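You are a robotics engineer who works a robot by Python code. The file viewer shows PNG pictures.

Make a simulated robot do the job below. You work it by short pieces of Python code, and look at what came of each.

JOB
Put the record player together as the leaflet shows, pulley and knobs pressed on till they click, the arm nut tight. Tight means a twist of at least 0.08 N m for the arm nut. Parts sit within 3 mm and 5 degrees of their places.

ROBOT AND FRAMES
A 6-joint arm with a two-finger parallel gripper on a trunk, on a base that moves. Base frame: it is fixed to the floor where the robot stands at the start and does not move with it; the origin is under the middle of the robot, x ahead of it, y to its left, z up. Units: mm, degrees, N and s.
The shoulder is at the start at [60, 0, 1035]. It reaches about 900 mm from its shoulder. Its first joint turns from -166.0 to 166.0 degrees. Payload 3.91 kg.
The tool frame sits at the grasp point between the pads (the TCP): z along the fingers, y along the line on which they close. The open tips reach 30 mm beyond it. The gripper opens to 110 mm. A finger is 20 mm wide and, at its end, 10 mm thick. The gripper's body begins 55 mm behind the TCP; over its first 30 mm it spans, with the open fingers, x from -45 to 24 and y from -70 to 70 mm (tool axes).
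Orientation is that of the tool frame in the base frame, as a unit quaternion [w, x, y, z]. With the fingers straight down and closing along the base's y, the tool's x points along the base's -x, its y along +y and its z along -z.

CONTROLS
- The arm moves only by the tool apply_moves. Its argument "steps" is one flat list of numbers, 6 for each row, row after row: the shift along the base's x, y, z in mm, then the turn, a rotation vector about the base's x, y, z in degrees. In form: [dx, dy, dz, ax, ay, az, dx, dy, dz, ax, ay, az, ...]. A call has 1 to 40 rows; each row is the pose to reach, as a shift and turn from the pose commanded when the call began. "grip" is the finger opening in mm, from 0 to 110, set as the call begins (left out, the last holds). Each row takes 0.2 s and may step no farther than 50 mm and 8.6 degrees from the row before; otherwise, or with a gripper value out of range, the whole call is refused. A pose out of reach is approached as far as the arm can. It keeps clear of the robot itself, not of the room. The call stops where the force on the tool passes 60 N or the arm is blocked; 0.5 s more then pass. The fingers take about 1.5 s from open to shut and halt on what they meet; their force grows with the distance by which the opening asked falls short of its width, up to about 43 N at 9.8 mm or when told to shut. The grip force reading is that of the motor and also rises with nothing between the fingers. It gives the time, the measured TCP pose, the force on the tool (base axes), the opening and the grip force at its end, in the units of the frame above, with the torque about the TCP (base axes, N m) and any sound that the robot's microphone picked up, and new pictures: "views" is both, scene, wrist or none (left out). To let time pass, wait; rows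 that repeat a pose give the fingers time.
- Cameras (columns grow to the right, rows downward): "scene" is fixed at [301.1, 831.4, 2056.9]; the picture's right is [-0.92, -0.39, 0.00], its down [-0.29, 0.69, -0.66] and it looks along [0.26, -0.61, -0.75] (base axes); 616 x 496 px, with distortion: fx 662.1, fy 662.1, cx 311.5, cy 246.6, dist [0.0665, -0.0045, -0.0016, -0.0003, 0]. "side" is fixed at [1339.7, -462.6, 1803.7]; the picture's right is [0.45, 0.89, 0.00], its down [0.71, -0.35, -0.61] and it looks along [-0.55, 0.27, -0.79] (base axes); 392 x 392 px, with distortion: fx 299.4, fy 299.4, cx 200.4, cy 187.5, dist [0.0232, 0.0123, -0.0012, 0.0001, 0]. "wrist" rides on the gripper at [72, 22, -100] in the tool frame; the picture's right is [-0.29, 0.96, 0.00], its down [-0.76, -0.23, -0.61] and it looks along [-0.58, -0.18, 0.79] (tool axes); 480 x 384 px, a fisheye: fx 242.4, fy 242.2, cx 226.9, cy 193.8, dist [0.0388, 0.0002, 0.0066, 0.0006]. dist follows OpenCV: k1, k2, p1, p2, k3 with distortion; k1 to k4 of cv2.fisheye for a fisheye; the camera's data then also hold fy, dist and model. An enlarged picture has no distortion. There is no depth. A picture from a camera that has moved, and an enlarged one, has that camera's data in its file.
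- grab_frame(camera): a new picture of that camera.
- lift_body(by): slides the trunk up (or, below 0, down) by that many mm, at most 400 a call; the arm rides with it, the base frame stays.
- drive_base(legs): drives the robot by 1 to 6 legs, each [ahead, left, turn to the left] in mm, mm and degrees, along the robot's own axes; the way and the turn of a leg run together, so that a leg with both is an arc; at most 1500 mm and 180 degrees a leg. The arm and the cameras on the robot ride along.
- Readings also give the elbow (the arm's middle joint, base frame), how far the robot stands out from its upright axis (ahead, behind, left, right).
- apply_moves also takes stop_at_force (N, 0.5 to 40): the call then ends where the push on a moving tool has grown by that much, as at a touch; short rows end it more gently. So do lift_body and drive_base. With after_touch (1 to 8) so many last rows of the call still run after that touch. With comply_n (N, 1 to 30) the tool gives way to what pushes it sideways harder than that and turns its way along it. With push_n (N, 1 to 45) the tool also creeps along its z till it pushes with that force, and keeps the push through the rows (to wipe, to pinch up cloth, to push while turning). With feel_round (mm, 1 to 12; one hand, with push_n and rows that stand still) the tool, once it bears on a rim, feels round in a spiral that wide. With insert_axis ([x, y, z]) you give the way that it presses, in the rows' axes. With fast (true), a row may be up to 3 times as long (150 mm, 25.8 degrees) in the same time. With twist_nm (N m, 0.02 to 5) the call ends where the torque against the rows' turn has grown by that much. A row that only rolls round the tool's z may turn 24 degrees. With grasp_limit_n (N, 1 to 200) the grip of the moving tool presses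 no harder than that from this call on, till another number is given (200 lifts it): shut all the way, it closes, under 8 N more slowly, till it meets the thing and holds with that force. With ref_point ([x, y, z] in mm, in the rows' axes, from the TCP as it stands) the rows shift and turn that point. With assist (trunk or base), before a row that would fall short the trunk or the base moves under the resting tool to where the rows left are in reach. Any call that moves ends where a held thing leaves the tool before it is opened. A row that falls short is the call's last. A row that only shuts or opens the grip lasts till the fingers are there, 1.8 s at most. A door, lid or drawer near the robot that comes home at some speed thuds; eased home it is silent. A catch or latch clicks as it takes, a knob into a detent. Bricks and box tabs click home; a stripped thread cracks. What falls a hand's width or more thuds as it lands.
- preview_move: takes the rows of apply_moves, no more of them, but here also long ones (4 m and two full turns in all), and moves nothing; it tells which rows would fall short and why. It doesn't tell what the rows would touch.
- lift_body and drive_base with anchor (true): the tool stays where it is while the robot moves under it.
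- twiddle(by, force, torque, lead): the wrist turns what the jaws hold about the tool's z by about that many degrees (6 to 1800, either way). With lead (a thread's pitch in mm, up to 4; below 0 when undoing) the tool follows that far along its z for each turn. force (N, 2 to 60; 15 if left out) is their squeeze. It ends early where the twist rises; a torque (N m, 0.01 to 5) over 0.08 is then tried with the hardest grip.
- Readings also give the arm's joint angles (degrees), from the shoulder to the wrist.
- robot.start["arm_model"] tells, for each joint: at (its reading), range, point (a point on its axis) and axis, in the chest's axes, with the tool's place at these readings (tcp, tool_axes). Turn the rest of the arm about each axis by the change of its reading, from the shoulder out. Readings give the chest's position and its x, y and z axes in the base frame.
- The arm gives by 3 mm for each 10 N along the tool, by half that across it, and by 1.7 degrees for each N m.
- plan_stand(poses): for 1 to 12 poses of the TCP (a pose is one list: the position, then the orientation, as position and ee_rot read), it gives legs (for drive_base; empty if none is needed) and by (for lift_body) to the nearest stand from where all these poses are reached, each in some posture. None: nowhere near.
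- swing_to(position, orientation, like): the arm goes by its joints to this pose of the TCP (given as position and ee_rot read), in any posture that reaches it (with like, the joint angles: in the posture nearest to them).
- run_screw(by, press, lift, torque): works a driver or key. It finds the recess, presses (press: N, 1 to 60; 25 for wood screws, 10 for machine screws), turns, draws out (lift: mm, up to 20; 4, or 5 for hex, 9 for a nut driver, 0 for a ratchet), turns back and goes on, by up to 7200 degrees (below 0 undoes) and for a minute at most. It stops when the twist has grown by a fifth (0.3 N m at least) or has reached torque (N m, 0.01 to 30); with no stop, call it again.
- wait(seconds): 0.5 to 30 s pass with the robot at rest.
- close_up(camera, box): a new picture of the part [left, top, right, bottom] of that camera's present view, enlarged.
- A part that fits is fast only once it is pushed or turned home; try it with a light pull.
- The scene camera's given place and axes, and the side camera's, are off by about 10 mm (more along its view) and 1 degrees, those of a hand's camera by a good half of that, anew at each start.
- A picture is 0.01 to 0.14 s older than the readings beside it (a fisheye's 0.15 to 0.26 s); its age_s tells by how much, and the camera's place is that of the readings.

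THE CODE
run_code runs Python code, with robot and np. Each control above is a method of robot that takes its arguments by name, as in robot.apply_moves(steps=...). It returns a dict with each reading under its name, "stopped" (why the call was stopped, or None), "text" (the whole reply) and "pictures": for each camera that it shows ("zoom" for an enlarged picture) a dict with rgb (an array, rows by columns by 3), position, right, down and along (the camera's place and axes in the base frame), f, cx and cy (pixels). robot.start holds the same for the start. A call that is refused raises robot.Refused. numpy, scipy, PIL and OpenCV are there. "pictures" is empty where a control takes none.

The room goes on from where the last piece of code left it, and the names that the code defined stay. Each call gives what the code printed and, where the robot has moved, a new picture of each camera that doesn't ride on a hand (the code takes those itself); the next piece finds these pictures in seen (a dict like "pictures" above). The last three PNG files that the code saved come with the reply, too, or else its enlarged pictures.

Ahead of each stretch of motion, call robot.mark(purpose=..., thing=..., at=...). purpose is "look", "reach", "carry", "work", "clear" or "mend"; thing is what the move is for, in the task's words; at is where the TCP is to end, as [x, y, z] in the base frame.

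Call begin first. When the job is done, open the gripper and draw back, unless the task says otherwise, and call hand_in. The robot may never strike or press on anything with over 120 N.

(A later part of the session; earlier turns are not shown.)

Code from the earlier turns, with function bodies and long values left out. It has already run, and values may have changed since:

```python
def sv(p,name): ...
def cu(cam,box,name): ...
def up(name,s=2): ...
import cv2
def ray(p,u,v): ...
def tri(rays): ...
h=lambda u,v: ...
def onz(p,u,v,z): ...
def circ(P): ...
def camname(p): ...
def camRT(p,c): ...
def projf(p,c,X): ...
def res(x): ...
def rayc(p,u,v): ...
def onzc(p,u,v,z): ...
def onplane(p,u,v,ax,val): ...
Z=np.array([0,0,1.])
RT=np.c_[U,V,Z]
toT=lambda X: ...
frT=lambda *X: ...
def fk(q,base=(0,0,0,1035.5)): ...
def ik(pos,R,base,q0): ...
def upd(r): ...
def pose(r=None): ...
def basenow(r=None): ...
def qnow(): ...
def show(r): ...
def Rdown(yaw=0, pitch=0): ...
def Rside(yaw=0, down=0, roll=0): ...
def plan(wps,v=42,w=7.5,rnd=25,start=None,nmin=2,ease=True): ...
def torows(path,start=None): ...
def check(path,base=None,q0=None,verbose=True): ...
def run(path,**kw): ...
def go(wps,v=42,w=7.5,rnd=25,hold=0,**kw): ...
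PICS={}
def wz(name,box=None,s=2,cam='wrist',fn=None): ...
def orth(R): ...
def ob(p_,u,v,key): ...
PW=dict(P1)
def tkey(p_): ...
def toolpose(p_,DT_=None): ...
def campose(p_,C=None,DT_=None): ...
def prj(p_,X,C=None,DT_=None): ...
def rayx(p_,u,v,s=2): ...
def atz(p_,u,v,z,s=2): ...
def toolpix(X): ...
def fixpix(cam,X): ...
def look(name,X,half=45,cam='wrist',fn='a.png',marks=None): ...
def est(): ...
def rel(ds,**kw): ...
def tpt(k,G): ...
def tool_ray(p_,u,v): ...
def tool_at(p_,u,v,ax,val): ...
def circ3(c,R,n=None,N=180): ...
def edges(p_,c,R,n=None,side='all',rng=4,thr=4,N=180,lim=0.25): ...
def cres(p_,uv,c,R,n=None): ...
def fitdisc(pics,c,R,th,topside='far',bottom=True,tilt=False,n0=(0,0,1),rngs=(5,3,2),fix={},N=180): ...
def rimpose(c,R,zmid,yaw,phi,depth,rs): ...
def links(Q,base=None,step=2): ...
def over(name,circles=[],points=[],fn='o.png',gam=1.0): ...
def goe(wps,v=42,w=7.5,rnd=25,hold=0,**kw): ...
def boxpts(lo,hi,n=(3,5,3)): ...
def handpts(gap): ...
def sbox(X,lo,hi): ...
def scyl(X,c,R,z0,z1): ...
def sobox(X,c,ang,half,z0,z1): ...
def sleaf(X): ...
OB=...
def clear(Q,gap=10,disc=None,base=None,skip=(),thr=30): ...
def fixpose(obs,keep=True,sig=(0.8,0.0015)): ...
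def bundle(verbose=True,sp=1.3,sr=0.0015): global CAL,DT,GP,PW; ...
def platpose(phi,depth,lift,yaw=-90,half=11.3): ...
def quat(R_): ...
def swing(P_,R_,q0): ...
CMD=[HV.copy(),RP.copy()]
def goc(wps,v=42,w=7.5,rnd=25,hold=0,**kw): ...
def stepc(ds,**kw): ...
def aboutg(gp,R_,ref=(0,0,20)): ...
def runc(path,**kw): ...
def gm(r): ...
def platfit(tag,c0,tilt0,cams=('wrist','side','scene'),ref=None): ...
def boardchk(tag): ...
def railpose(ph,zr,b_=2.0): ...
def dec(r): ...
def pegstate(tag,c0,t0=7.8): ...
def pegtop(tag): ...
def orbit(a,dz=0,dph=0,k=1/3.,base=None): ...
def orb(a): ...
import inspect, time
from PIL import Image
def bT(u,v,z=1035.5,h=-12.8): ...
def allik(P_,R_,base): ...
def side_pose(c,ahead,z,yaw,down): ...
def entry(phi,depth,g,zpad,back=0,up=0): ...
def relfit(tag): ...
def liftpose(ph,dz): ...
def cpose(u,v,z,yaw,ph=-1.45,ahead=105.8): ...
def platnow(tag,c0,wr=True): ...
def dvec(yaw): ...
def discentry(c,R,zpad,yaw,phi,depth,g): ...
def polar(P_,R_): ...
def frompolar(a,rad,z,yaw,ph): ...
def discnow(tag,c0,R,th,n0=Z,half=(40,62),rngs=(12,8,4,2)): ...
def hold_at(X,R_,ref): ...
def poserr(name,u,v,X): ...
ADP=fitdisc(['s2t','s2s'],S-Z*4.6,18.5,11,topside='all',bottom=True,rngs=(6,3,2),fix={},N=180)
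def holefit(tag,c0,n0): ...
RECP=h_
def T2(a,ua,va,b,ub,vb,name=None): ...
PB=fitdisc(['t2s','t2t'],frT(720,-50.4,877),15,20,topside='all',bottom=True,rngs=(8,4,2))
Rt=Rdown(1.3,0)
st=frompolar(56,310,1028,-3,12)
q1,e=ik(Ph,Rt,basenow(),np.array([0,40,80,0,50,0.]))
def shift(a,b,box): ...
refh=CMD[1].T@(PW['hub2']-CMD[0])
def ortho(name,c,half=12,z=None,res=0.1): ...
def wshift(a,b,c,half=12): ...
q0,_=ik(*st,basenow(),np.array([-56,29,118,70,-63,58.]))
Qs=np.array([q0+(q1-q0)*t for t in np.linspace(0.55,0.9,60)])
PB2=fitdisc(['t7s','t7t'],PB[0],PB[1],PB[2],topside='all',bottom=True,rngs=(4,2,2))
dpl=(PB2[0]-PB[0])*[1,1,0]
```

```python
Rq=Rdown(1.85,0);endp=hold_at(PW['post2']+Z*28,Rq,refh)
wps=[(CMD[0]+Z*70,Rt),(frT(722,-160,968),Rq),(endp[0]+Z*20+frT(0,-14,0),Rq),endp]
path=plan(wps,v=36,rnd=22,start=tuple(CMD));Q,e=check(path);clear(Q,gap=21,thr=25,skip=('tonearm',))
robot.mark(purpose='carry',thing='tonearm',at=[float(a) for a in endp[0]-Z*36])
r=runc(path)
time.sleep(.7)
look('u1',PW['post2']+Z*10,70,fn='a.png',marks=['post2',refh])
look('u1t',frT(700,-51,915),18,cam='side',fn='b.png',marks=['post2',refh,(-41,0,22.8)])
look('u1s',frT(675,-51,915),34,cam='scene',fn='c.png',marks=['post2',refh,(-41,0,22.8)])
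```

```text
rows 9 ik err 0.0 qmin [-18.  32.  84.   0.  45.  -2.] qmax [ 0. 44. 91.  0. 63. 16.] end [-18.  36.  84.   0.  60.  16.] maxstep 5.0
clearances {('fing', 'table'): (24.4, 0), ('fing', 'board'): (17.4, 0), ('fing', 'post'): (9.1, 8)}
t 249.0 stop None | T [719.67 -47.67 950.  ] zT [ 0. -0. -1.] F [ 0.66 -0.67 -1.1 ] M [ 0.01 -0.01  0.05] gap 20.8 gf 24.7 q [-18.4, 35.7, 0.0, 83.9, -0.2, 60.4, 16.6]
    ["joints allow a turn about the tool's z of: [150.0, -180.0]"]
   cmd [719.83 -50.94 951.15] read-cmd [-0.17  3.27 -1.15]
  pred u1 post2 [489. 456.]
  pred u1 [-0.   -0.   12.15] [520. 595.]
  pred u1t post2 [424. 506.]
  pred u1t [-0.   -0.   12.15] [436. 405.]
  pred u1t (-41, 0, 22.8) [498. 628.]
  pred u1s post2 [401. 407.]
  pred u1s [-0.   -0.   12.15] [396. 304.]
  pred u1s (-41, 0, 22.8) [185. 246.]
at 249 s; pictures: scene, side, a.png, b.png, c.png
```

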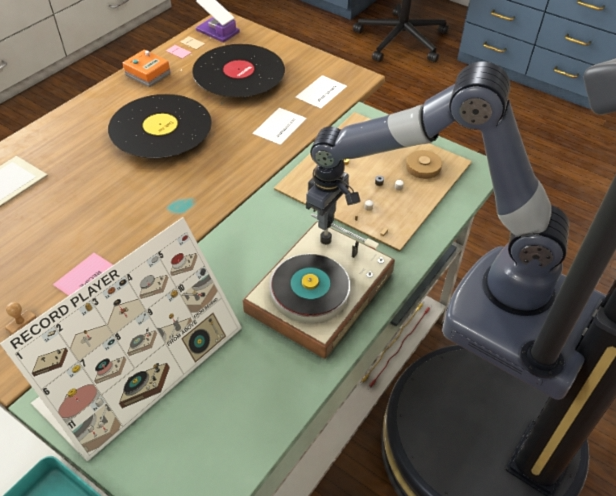

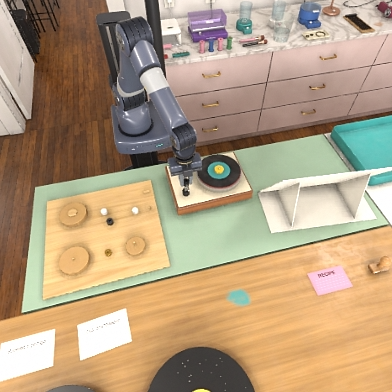

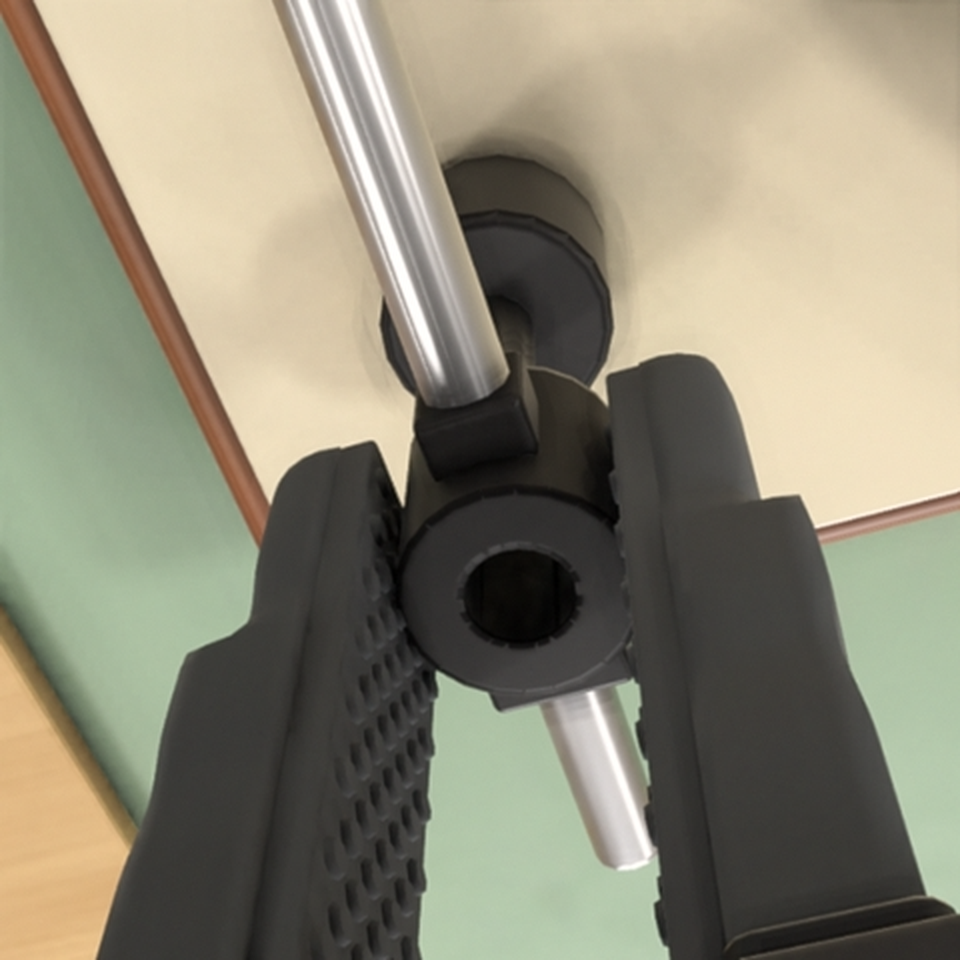

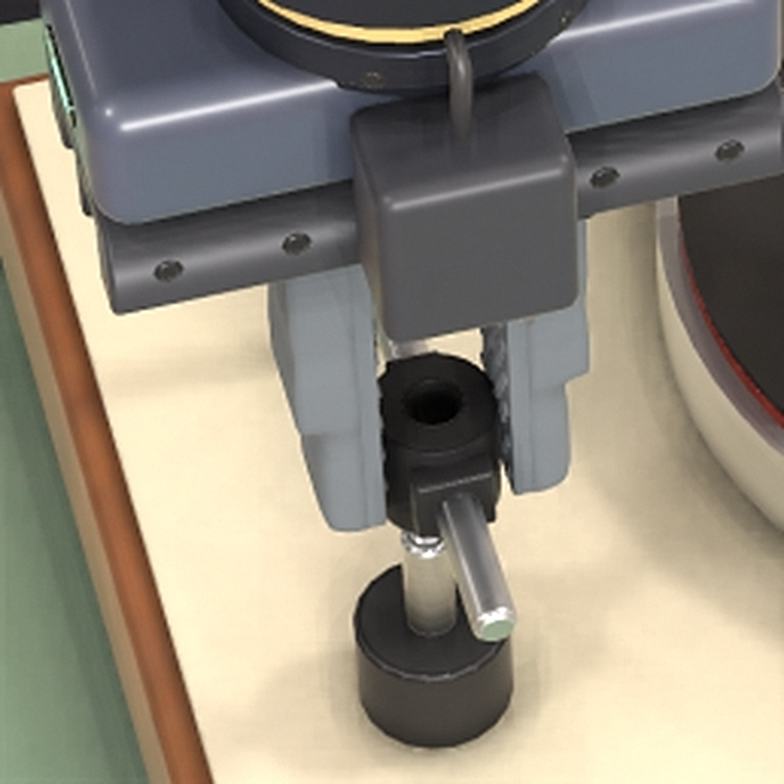

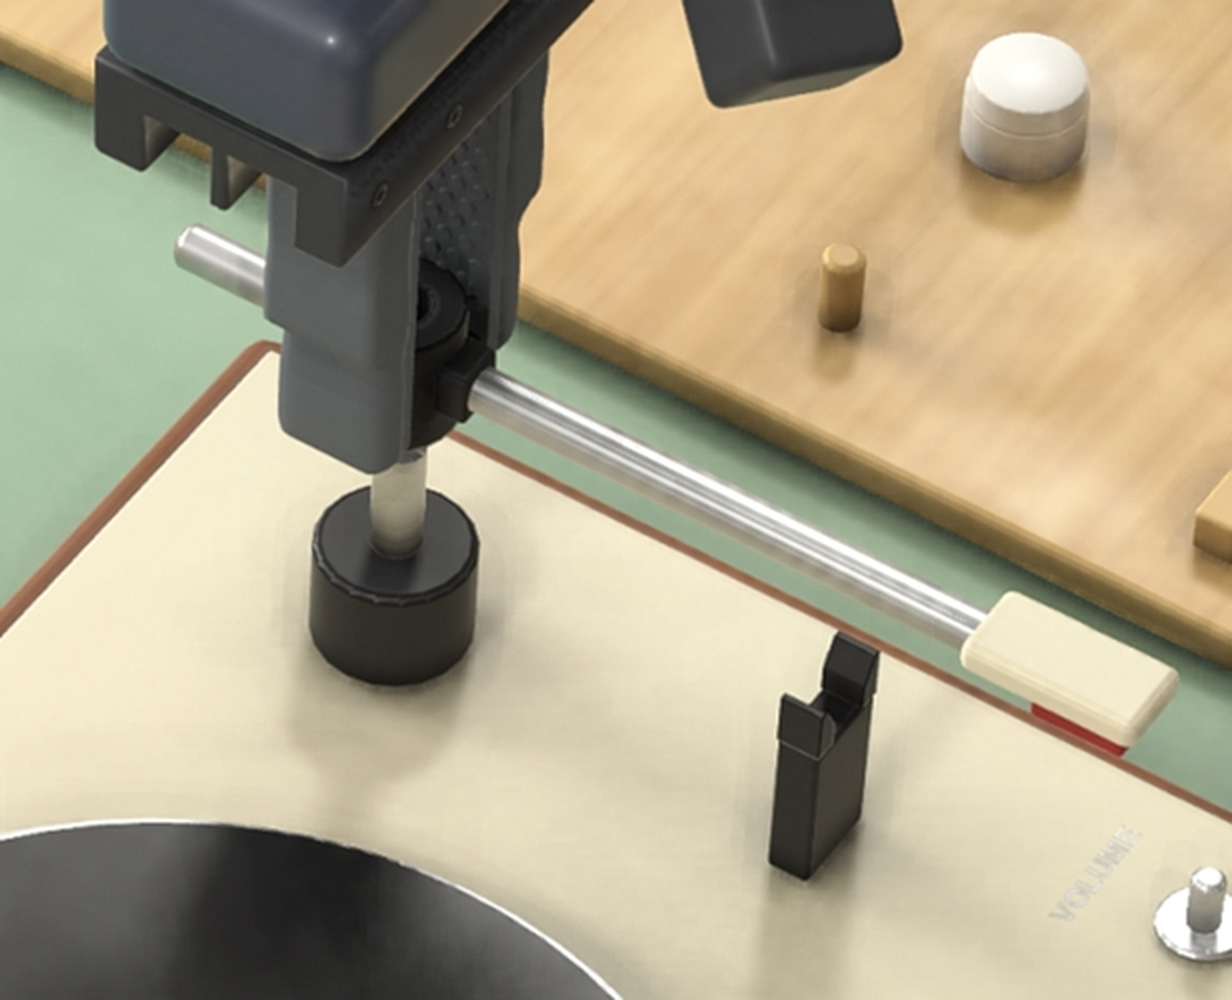

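```python
X=T2('u1s',184,247,'u1t',496,626);print('hub from tail',toT(X-CMD[1]@np.array([-41,0,10.7])-PW['post2']))
r=stepc([(0,0,z_) for z_ in (-0.5,-1.2,-2.2,-4,-6.5,-9,-10.5)],stop_at_force=3)
time.sleep(.6)
def armpics(tag):
    look(tag+'t',frT(700,-51,915),18,cam='side',fn='b.png',marks=['post2',refh,(-41,0,22.8)])
    look(tag+'s',frT(675,-51,915),34,cam='scene',fn='c.png',marks=['post2',refh,(-41,0,22.8)])
armpics('u2')
look('u2',frT(670,-51,900),100,fn='a.png')
```

```text
None [760.43 -46.52 927.24] 0.32
hub from tail [-0.38  3.1  26.94]
t 251.4 stop None | T [720.2  -51.03 939.8 ] zT [ 0. -0. -1.] F [-0.83  0.53 -0.4 ] M [-0.01 -0.03 -0.01] gap 20.8 gf 24.9 q [-18.0, 36.6, 0.0, 84.7, -0.1, 58.7, 16.1]
    ["joints allow a turn about the tool's z of: [150.0, -180.0]"]
   cmd [719.83 -50.94 940.65] read-cmd [ 0.36 -0.09 -0.85]
  pred u2t post2 [424. 506.]
  pred u2t [-0.   -0.   12.15] [420. 448.]
  pred u2t (-41, 0, 22.8) [482. 670.]
  pred u2s post2 [401. 407.]
  pred u2s [-0.   -0.   12.15] [403. 334.]
  pred u2s (-41, 0, 22.8) [193. 276.]
at 251 s; pictures: scene, side, b.png, c.png, a.png
```

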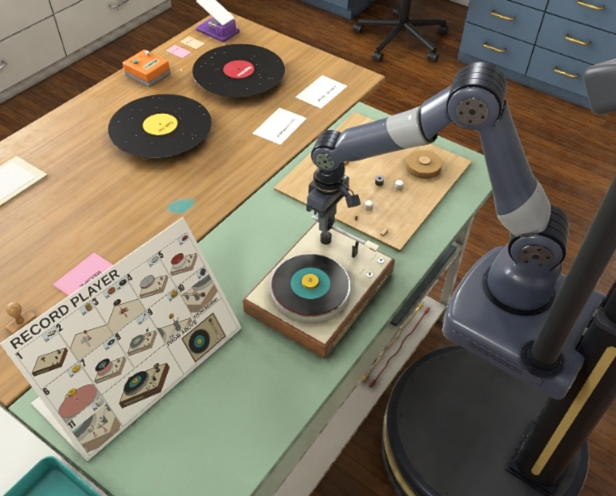

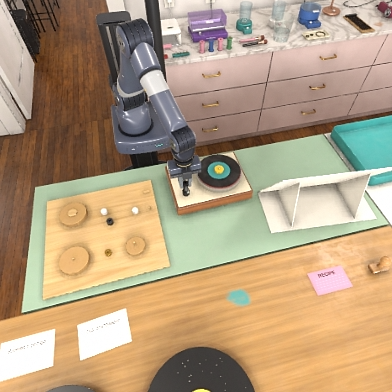

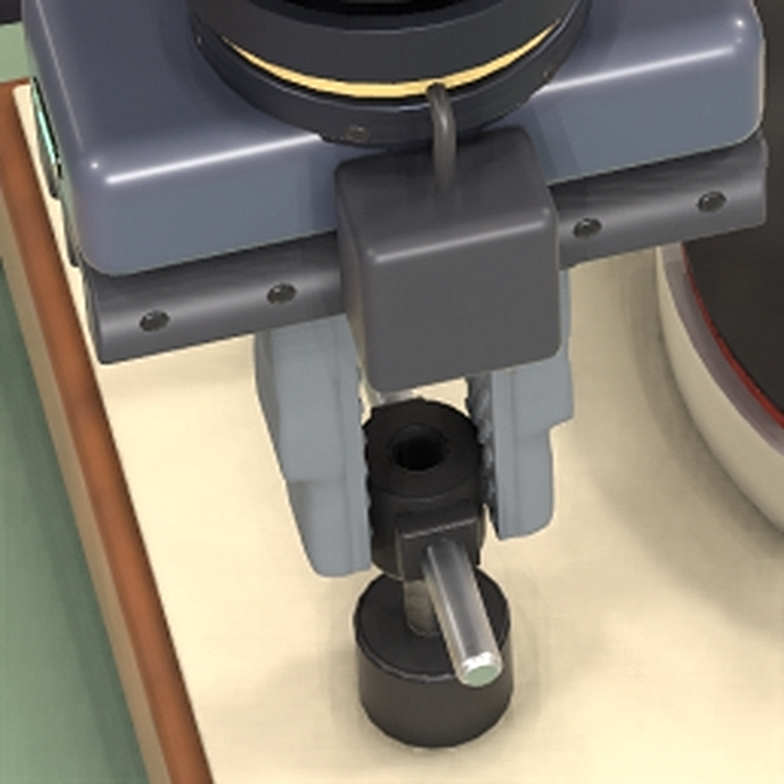

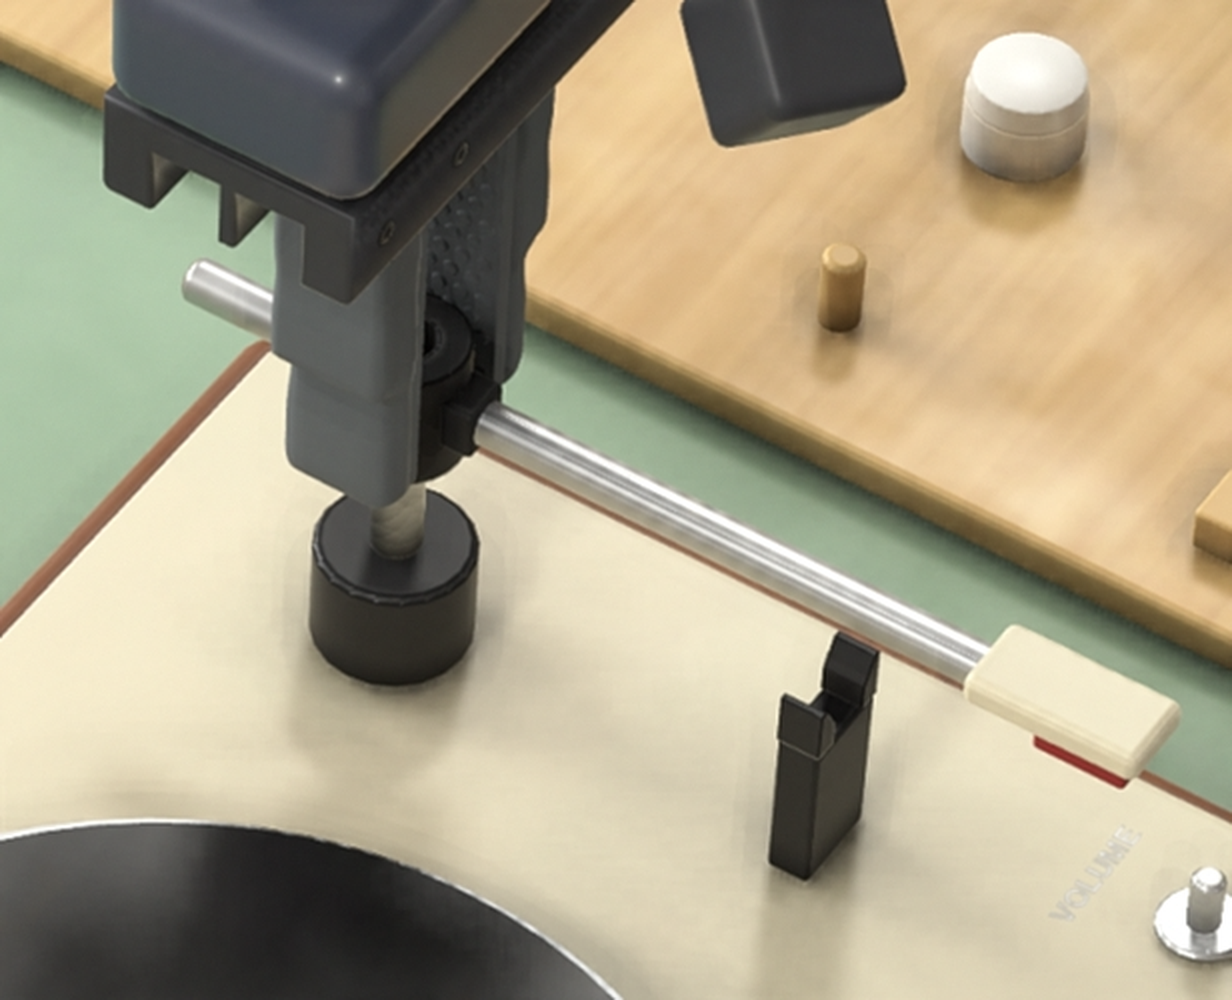

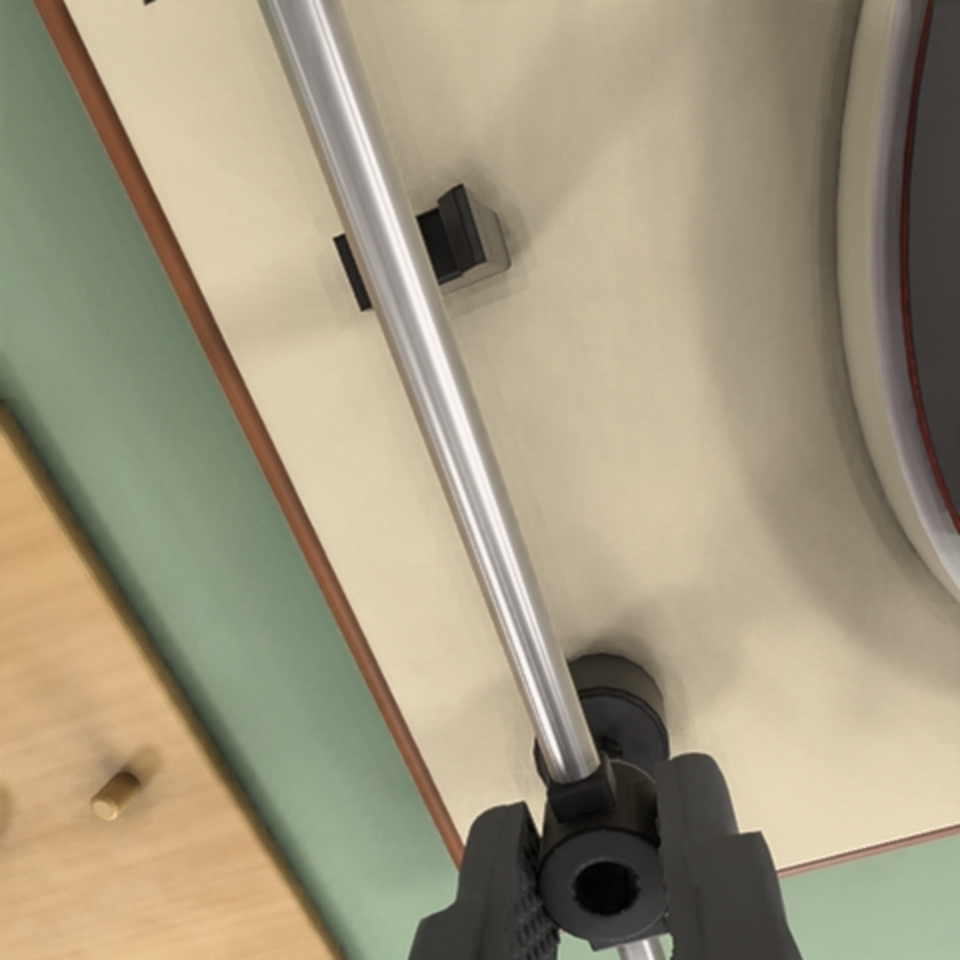

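```python
X=T2('u2s',192,281,'u2t',480,670);hb=X-CMD[1]@np.array([-41,0,10.7]);print('hub from tail',toT(hb-PW['post2']))
print('hub by side',toT(atz(PICS['u2t'],418,448,hb[2])-PW['post2']))
hd=[atz(PICS['u2s'],u_,v_,hb[2]-6.8) for u_,v_ in ((1015,624),(1180,709),(1133,768),(966,680))];hc=toT(np.mean(hd,0));print('head',hc,'line at rest',np.interp(636.5,[hc[0],toT(hb)[0]],[hc[1],toT(hb)[1]]))
dx=toT(PW['post2']-hb)[:2];dx=np.clip(dx*.7,-.6,.6);print(dx)
r=stepc([(dx[0],dx[1],z_) for z_ in (-1,-2.5,-4.5,-7.5,-11,-15,-19,-22,-24.3,-26)],stop_at_force=5)
time.sleep(.6);armpics('u3')
look('u3',frT(670,-51,900),100,fn='a.png')
```

```text
None [760.86 -49.71 916.44] 0.35
hub from tail [ 0.04 -0.1  16.14]
hub by side [-0.15 -0.3  16.14]
head [593.73 -55.33 920.34] line at rest -53.876351127043186
[-0.03  0.07]
t 253.7 stop None | T [719.46 -50.48 915.6 ] zT [ 0. -0. -1.] F [2.05 1.88 1.1 ] M [0.03 0.09 0.  ] gap 20.8 gf 24.5 q [-18.1, 38.9, 0.0, 85.9, -0.1, 55.1, 16.1]
    ["joints allow a turn about the tool's z of: [150.0, -180.0]"]
   cmd [719.8  -50.87 914.65] read-cmd [-0.34  0.4   0.95]
  pred u3t post2 [424. 506.]
  pred u3t [-0.   -0.   12.15] [428. 531.]
  pred u3t (-41, 0, 22.8) [489. 750.]
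  pred u3s post2 [401. 407.]
  pred u3s [-0.   -0.   12.15] [400. 441.]
  pred u3s (-41, 0, 22.8) [192. 382.]
at 254 s; pictures: scene, side, b.png, c.png, a.png
```

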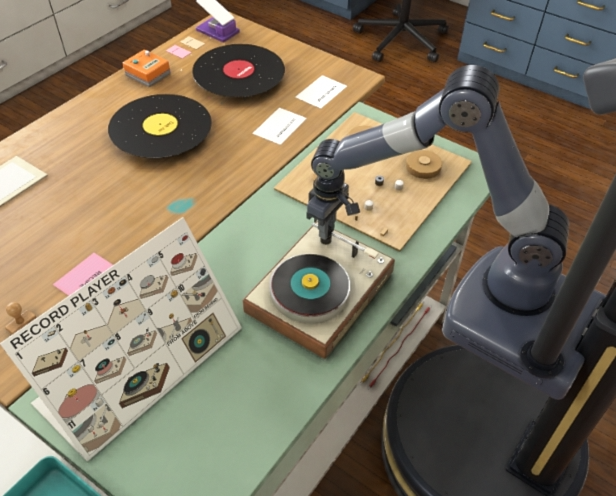

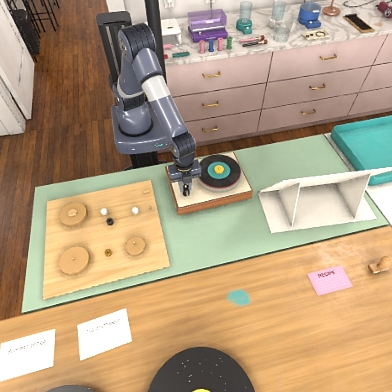

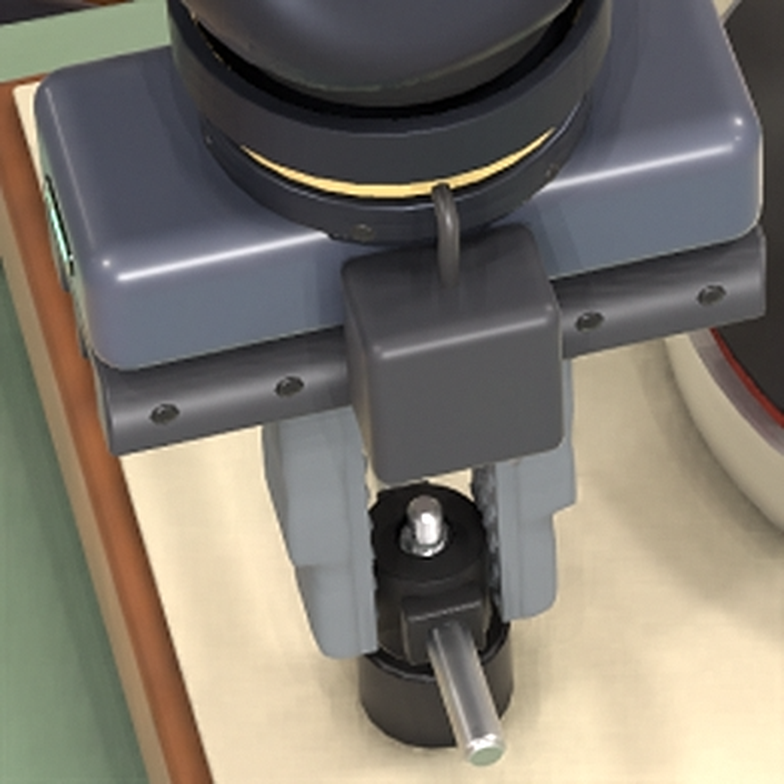

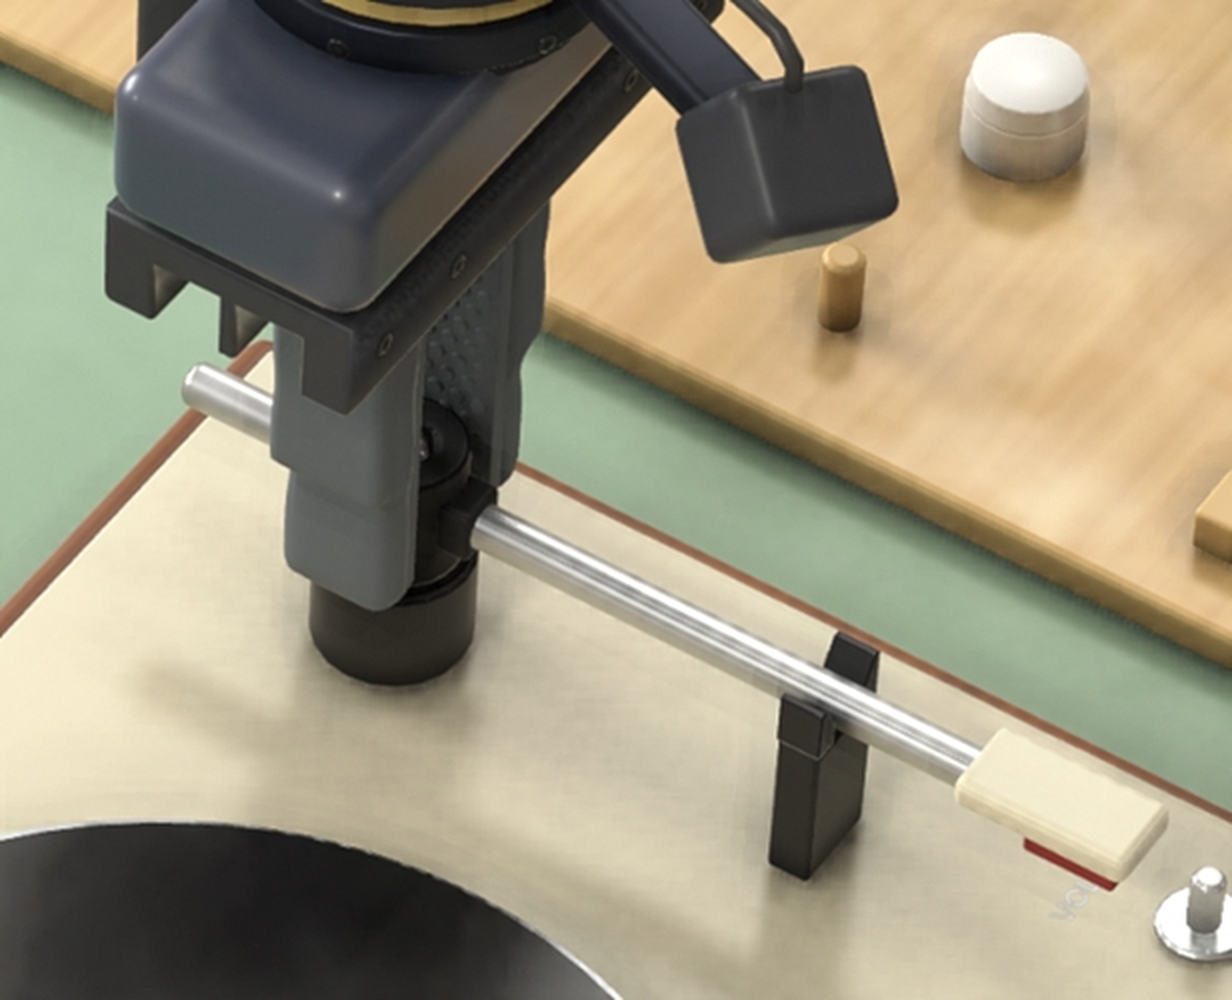

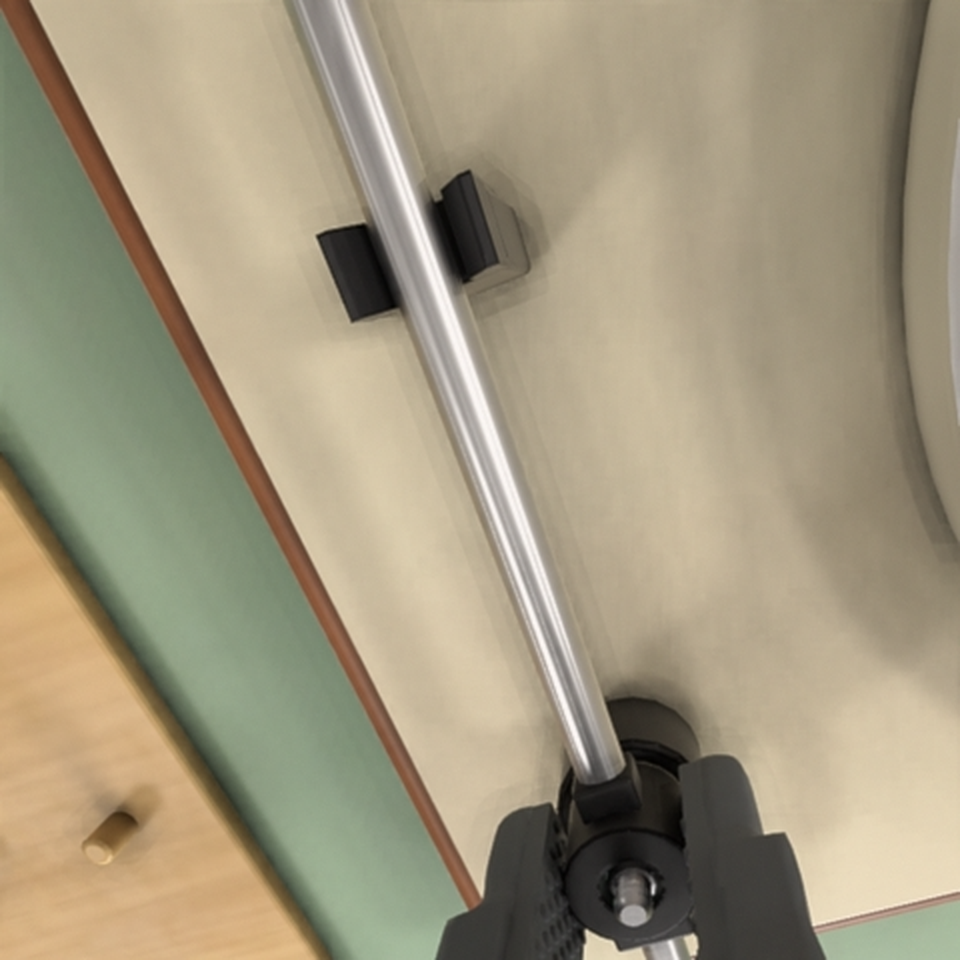

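```python
N0=frT(875.4,-369.3,819.65)
look('v1s',N0,16,cam='scene',fn='a.png');look('v1t',N0,12,cam='side',fn='b.png')
p_=PICS['s8'];im=np.asarray(p_['rgb'])
c=im[415:455,355:400];Image.fromarray(c).resize((900,800),Image.BICUBIC).save('c.png')
a=prj(p_,PW['post2']-dpl)[0];b=prj(p_,PW['post2']-dpl-Z*8)[0];print(a,b,np.linalg.norm(a-b)/8)
```

```text
[392.2  428.82] [374.58 431.99] 2.2384792770654034
at 254 s; pictures: a.png, b.png, c.png
```

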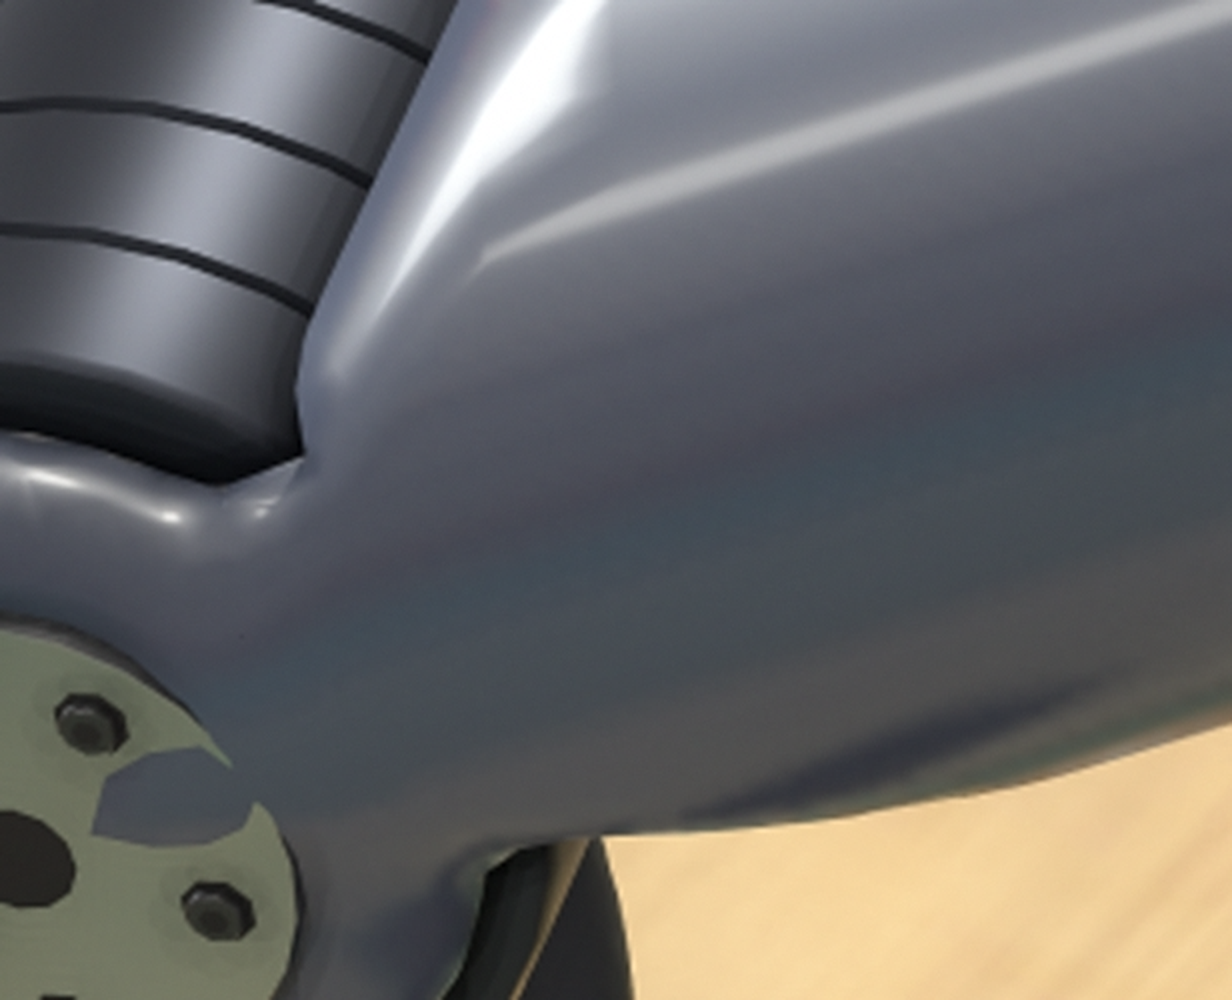

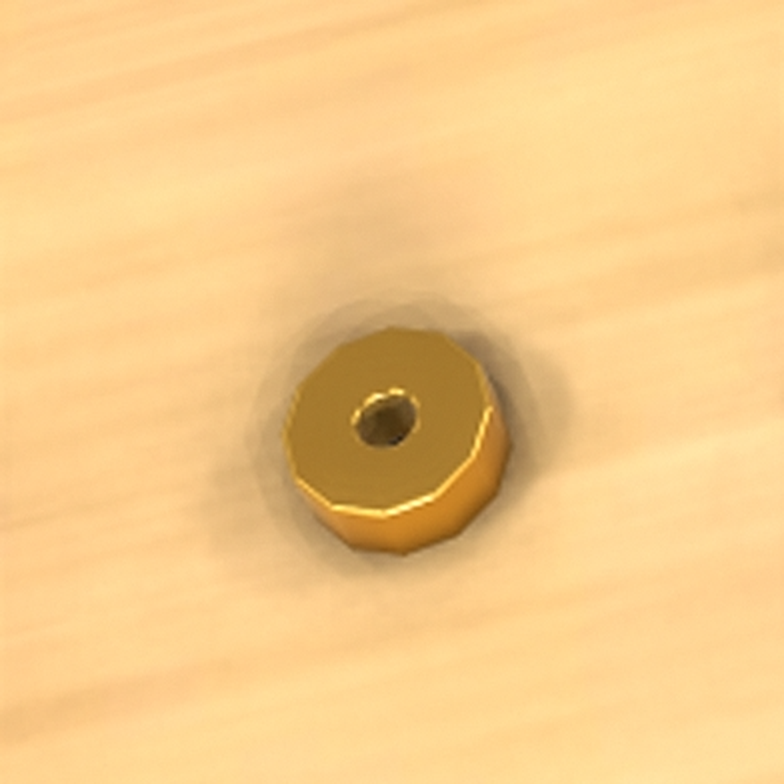

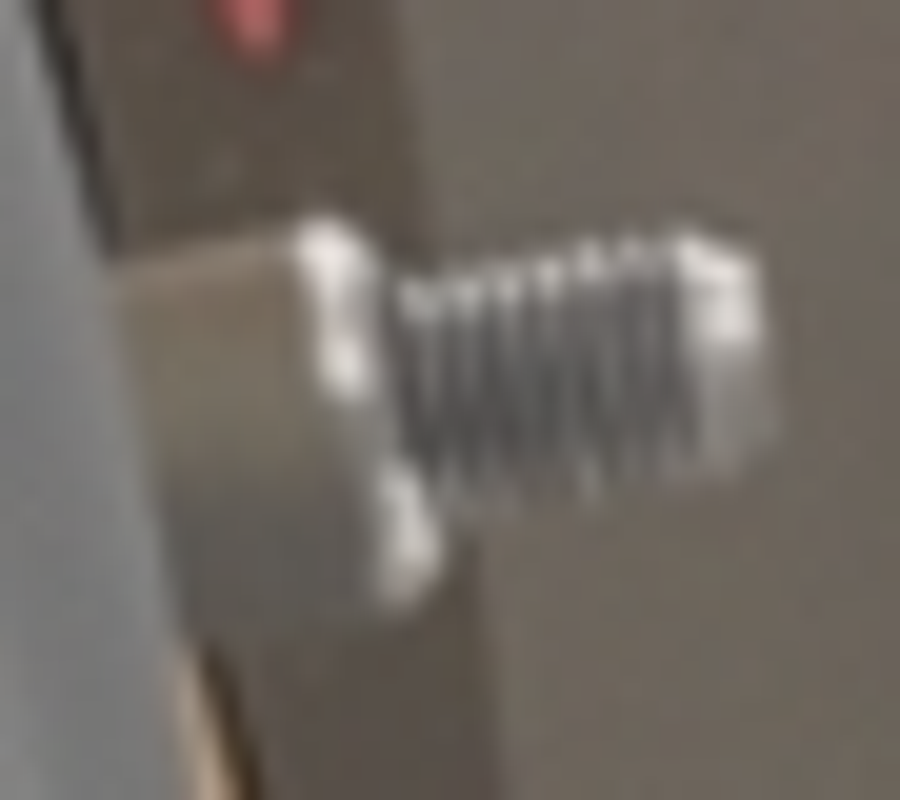

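```python
PW['nut3']=atz(PICS['v1t'],385,420,819.65);print(toT(PW['nut3']))
an=[]
for uv in ((392,327),(441,333),(492,408),(436,498),(384,514),(334,505),(297,478)):
    d=toT(atz(PICS['v1t'],*uv,819.4)-PW['nut3']);an.append(np.degrees(np.arctan2(d[1],d[0])));print(round(an[-1]%30,1),round(np.hypot(d[0],d[1]),1),end='; ')
va=np.degrees(np.angle(np.mean(np.exp(1j*np.radians(an)*12))))/12;print('vertex angle',va)
yawn=(va+15+15)%30-15;print('yaw',yawn)
OB['tonearm']=lambda X:np.minimum(sbox(X,(578,-64,880),(762,-42,899)),scyl(X,(719.8,-51),12,857,922))
OB['plastand']=lambda X:np.minimum(scyl(X,(874.5,-272.5),34,807,825),scyl(X,(874.5,-272.5),3,807,849))
Rn=Rdown(yawn,0);Pn=PW['nut3']*[1,1,0]+Z*841.5
wps=[(CMD[0]+Z*48,CMD[1]),(frT(745,-110,975),Rdown(yawn*.3,0)),(Pn+frT(-18,22,75),Rn),(Pn+Z*25,Rn),(Pn,Rn)]
path=plan(wps,v=42,rnd=22,start=tuple(CMD));Q,e=check(path);clear(Q,gap=34,thr=25)
```

```text
[ 874.49 -369.98  819.65]
22.9 11.9; 24.3 11.9; 23.5 12.1; 24.3 12.2; 25.6 11.7; 25.1 11.2; 24.6 11.4; vertex angle -5.680682943306536
yaw 9.319317056693464
rows 13 ik err 0.0 qmin [-18.  35.  45.   0.  57. -26.] qmax [16. 67. 85.  0. 71. 16.] end [ 16.  67.  45.   0.  68. -26.] maxstep 7.0
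clearances {('fing', 'post'): (0.9, 0), ('fing', 'tonearm'): (3.5, 0), ('fing', 'table'): (10.5, 12), ('fing', 'board'): (3.5, 12), ('fing', 'nut'): (4.5, 12)}
at 254 s; pictures: none, as the robot has not moved
```

```python
robot.mark(purpose='clear',thing='tonearm',at=[float(a) for a in CMD[0]+Z*48])
r=stepc([(0,0,0)],grip=34)
assert r['finger_gap']>28
robot.mark(purpose='reach',thing='arm nut',at=[float(a) for a in Pn])
wps[-1]=(Pn+Z*1.5,Rn)
r=goc(wps,v=42,rnd=22)
time.sleep(.7)
look('v2',PW['nut3'],70,fn='a.png',marks=['nut3'])
look('v2s',frT(675,-51,895),34,cam='scene',fn='c.png')
look('v2t',frT(700,-51,900),18,cam='side',fn='b.png')
```

```text
t 254.3 stop None | T [718.64 -50.96 914.1 ] zT [ 0. -0. -1.] F [ 0.07 -0.8  -0.6 ] M [-0.02  0.01  0.02] gap 33.9 gf 0.1 q [-18.1, 39.0, 0.0, 86.0, -0.1, 55.1, 16.2]
    ['mean force: [0.97, 0.06, 0.74]', "joints allow a turn about the tool's z of: [150.0, -180.0]"]
   cmd [719.8  -50.87 914.65] read-cmd [-1.16 -0.09 -0.55]
t 257.9 stop None | T [ 874.51 -369.84  844.1 ] zT [-0. -0. -1.] F [-0.16  0.27 -0.3 ] M [-0.    0.02 -0.02] gap 33.9 gf 0.1 q [16.2, 66.9, 0.0, 45.5, -0.1, 67.6, -25.6]
    ["joints allow a turn about the tool's z of: [190.0, -140.0]"]
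   cmd [ 874.49 -369.98  843.  ] read-cmd [0.02 0.14 1.1 ]
  pred v2 nut3 [482. 500.]
at 258 s; pictures: scene, side, a.png, c.png, b.png
```

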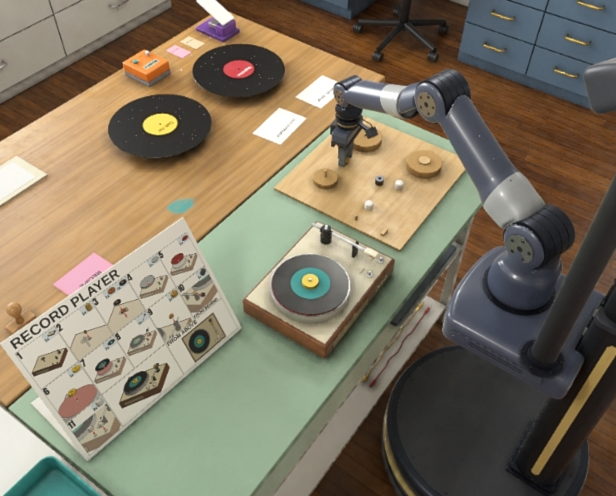

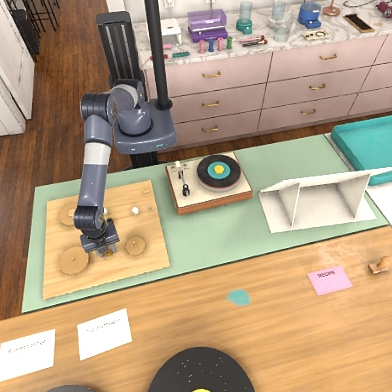

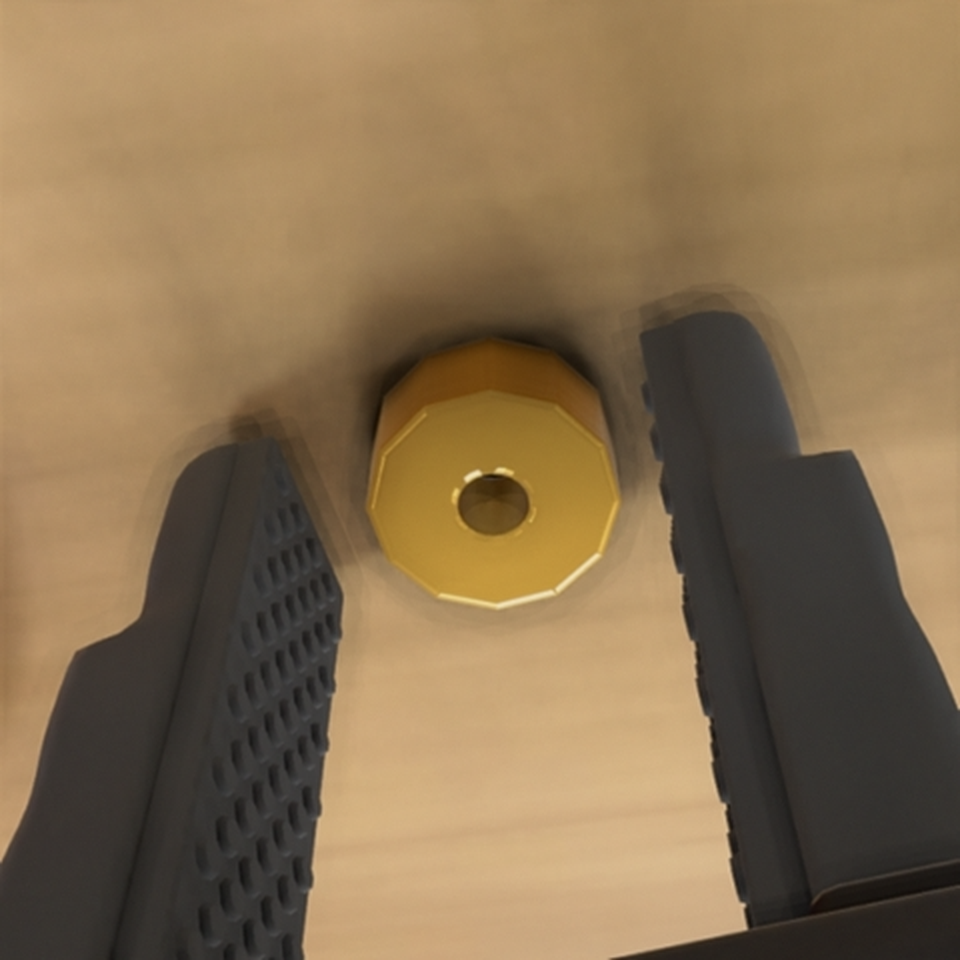

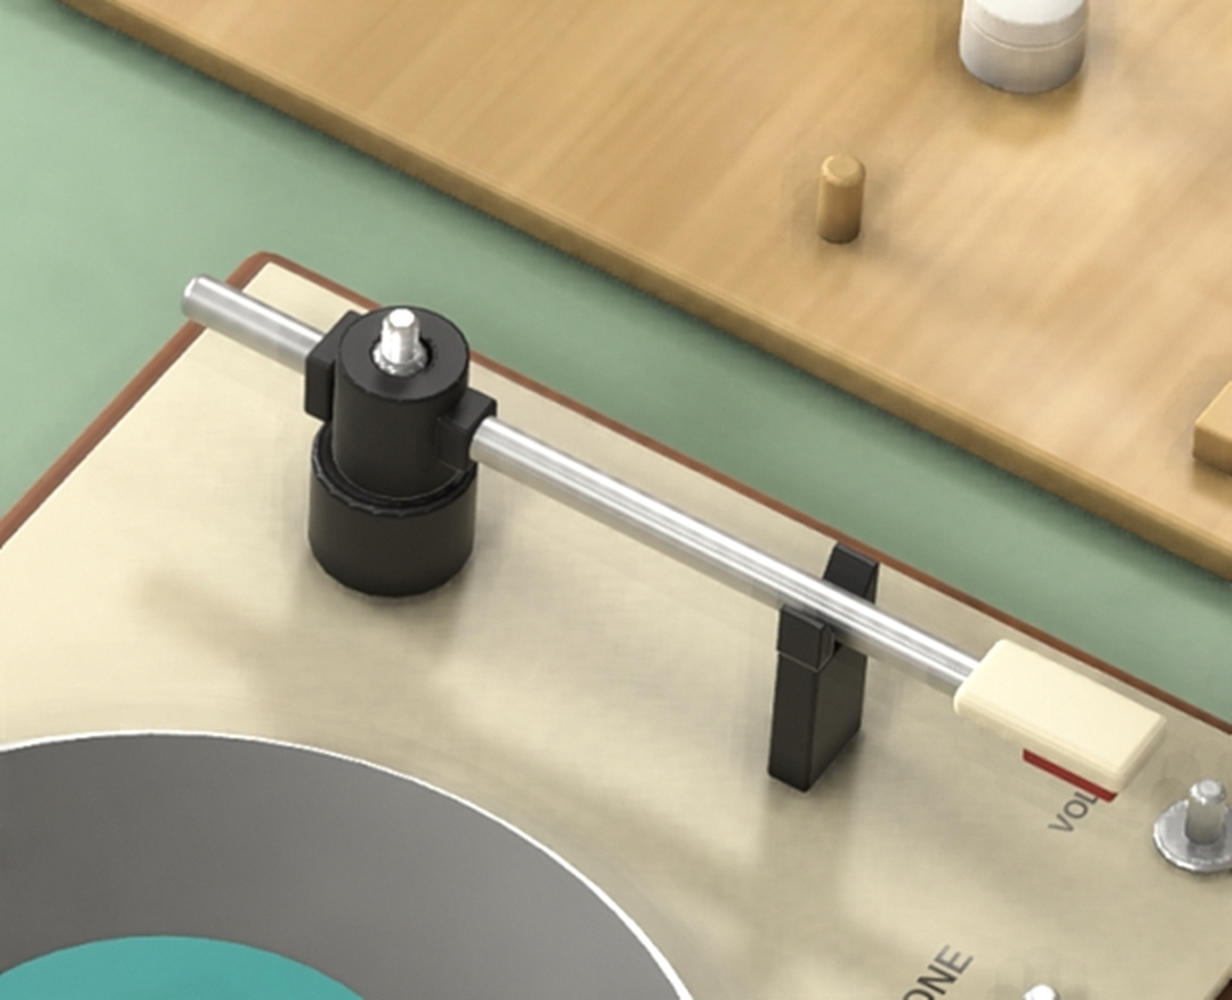

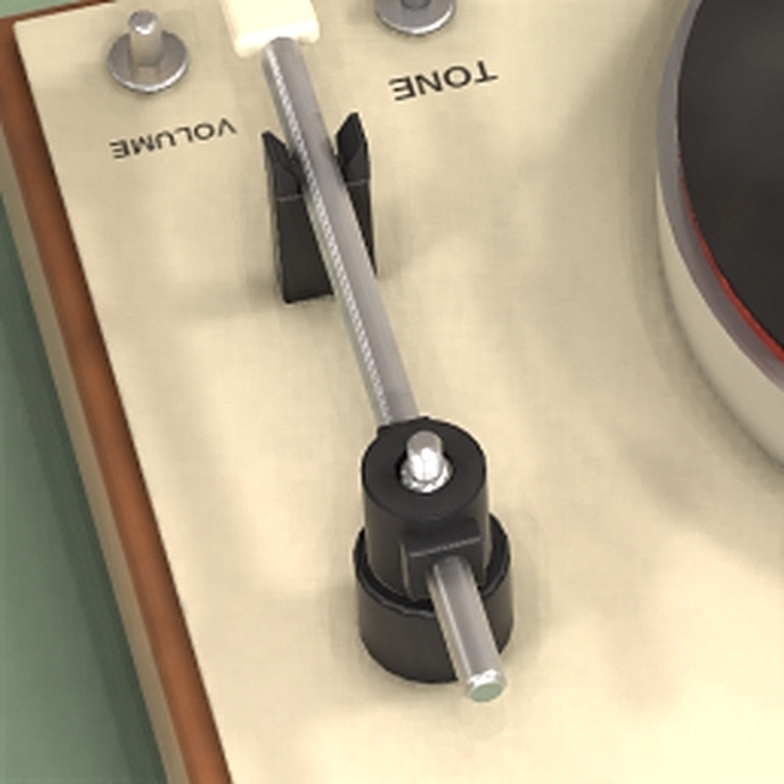

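```python
for z_ in (22.5,23.35,24.4):
    c_=tool_at(PICS['v2'],494,505,2,z_);print(z_,c_,np.linalg.norm(tool_at(PICS['v2'],367,504,2,z_+.3)-tool_at(PICS['v2'],622,500,2,z_+.3)))
look('v2u',PW['nut3'],20,cam='side',fn='b.png',marks=['nut3',(-9.6,17.9,29.4),(-9.6,-17.9,29.4)])
look('v2v',PW['nut3'],24,cam='scene',fn='c.png',marks=['nut3',(9.6,17.9,29.4),(9.6,-17.9,29.4)])
```

```text
22.5 [ 0.3   1.14 22.5 ] 23.589238768912345
23.35 [-0.19  1.   23.35] 23.752288410903486
24.4 [-0.8   0.83 24.4 ] 23.953702674539606
  pred v2u nut3 [387. 411.]
  pred v2u (-9.6, 17.9, 29.4) [504. 431.]
  pred v2u (-9.6, -17.9, 29.4) [307. 505.]
  pred v2v nut3 [635. 508.]
  pred v2v (9.6, 17.9, 29.4) [643. 635.]
  pred v2v (9.6, -17.9, 29.4) [750. 481.]
at 258 s; pictures: b.png, c.png
```

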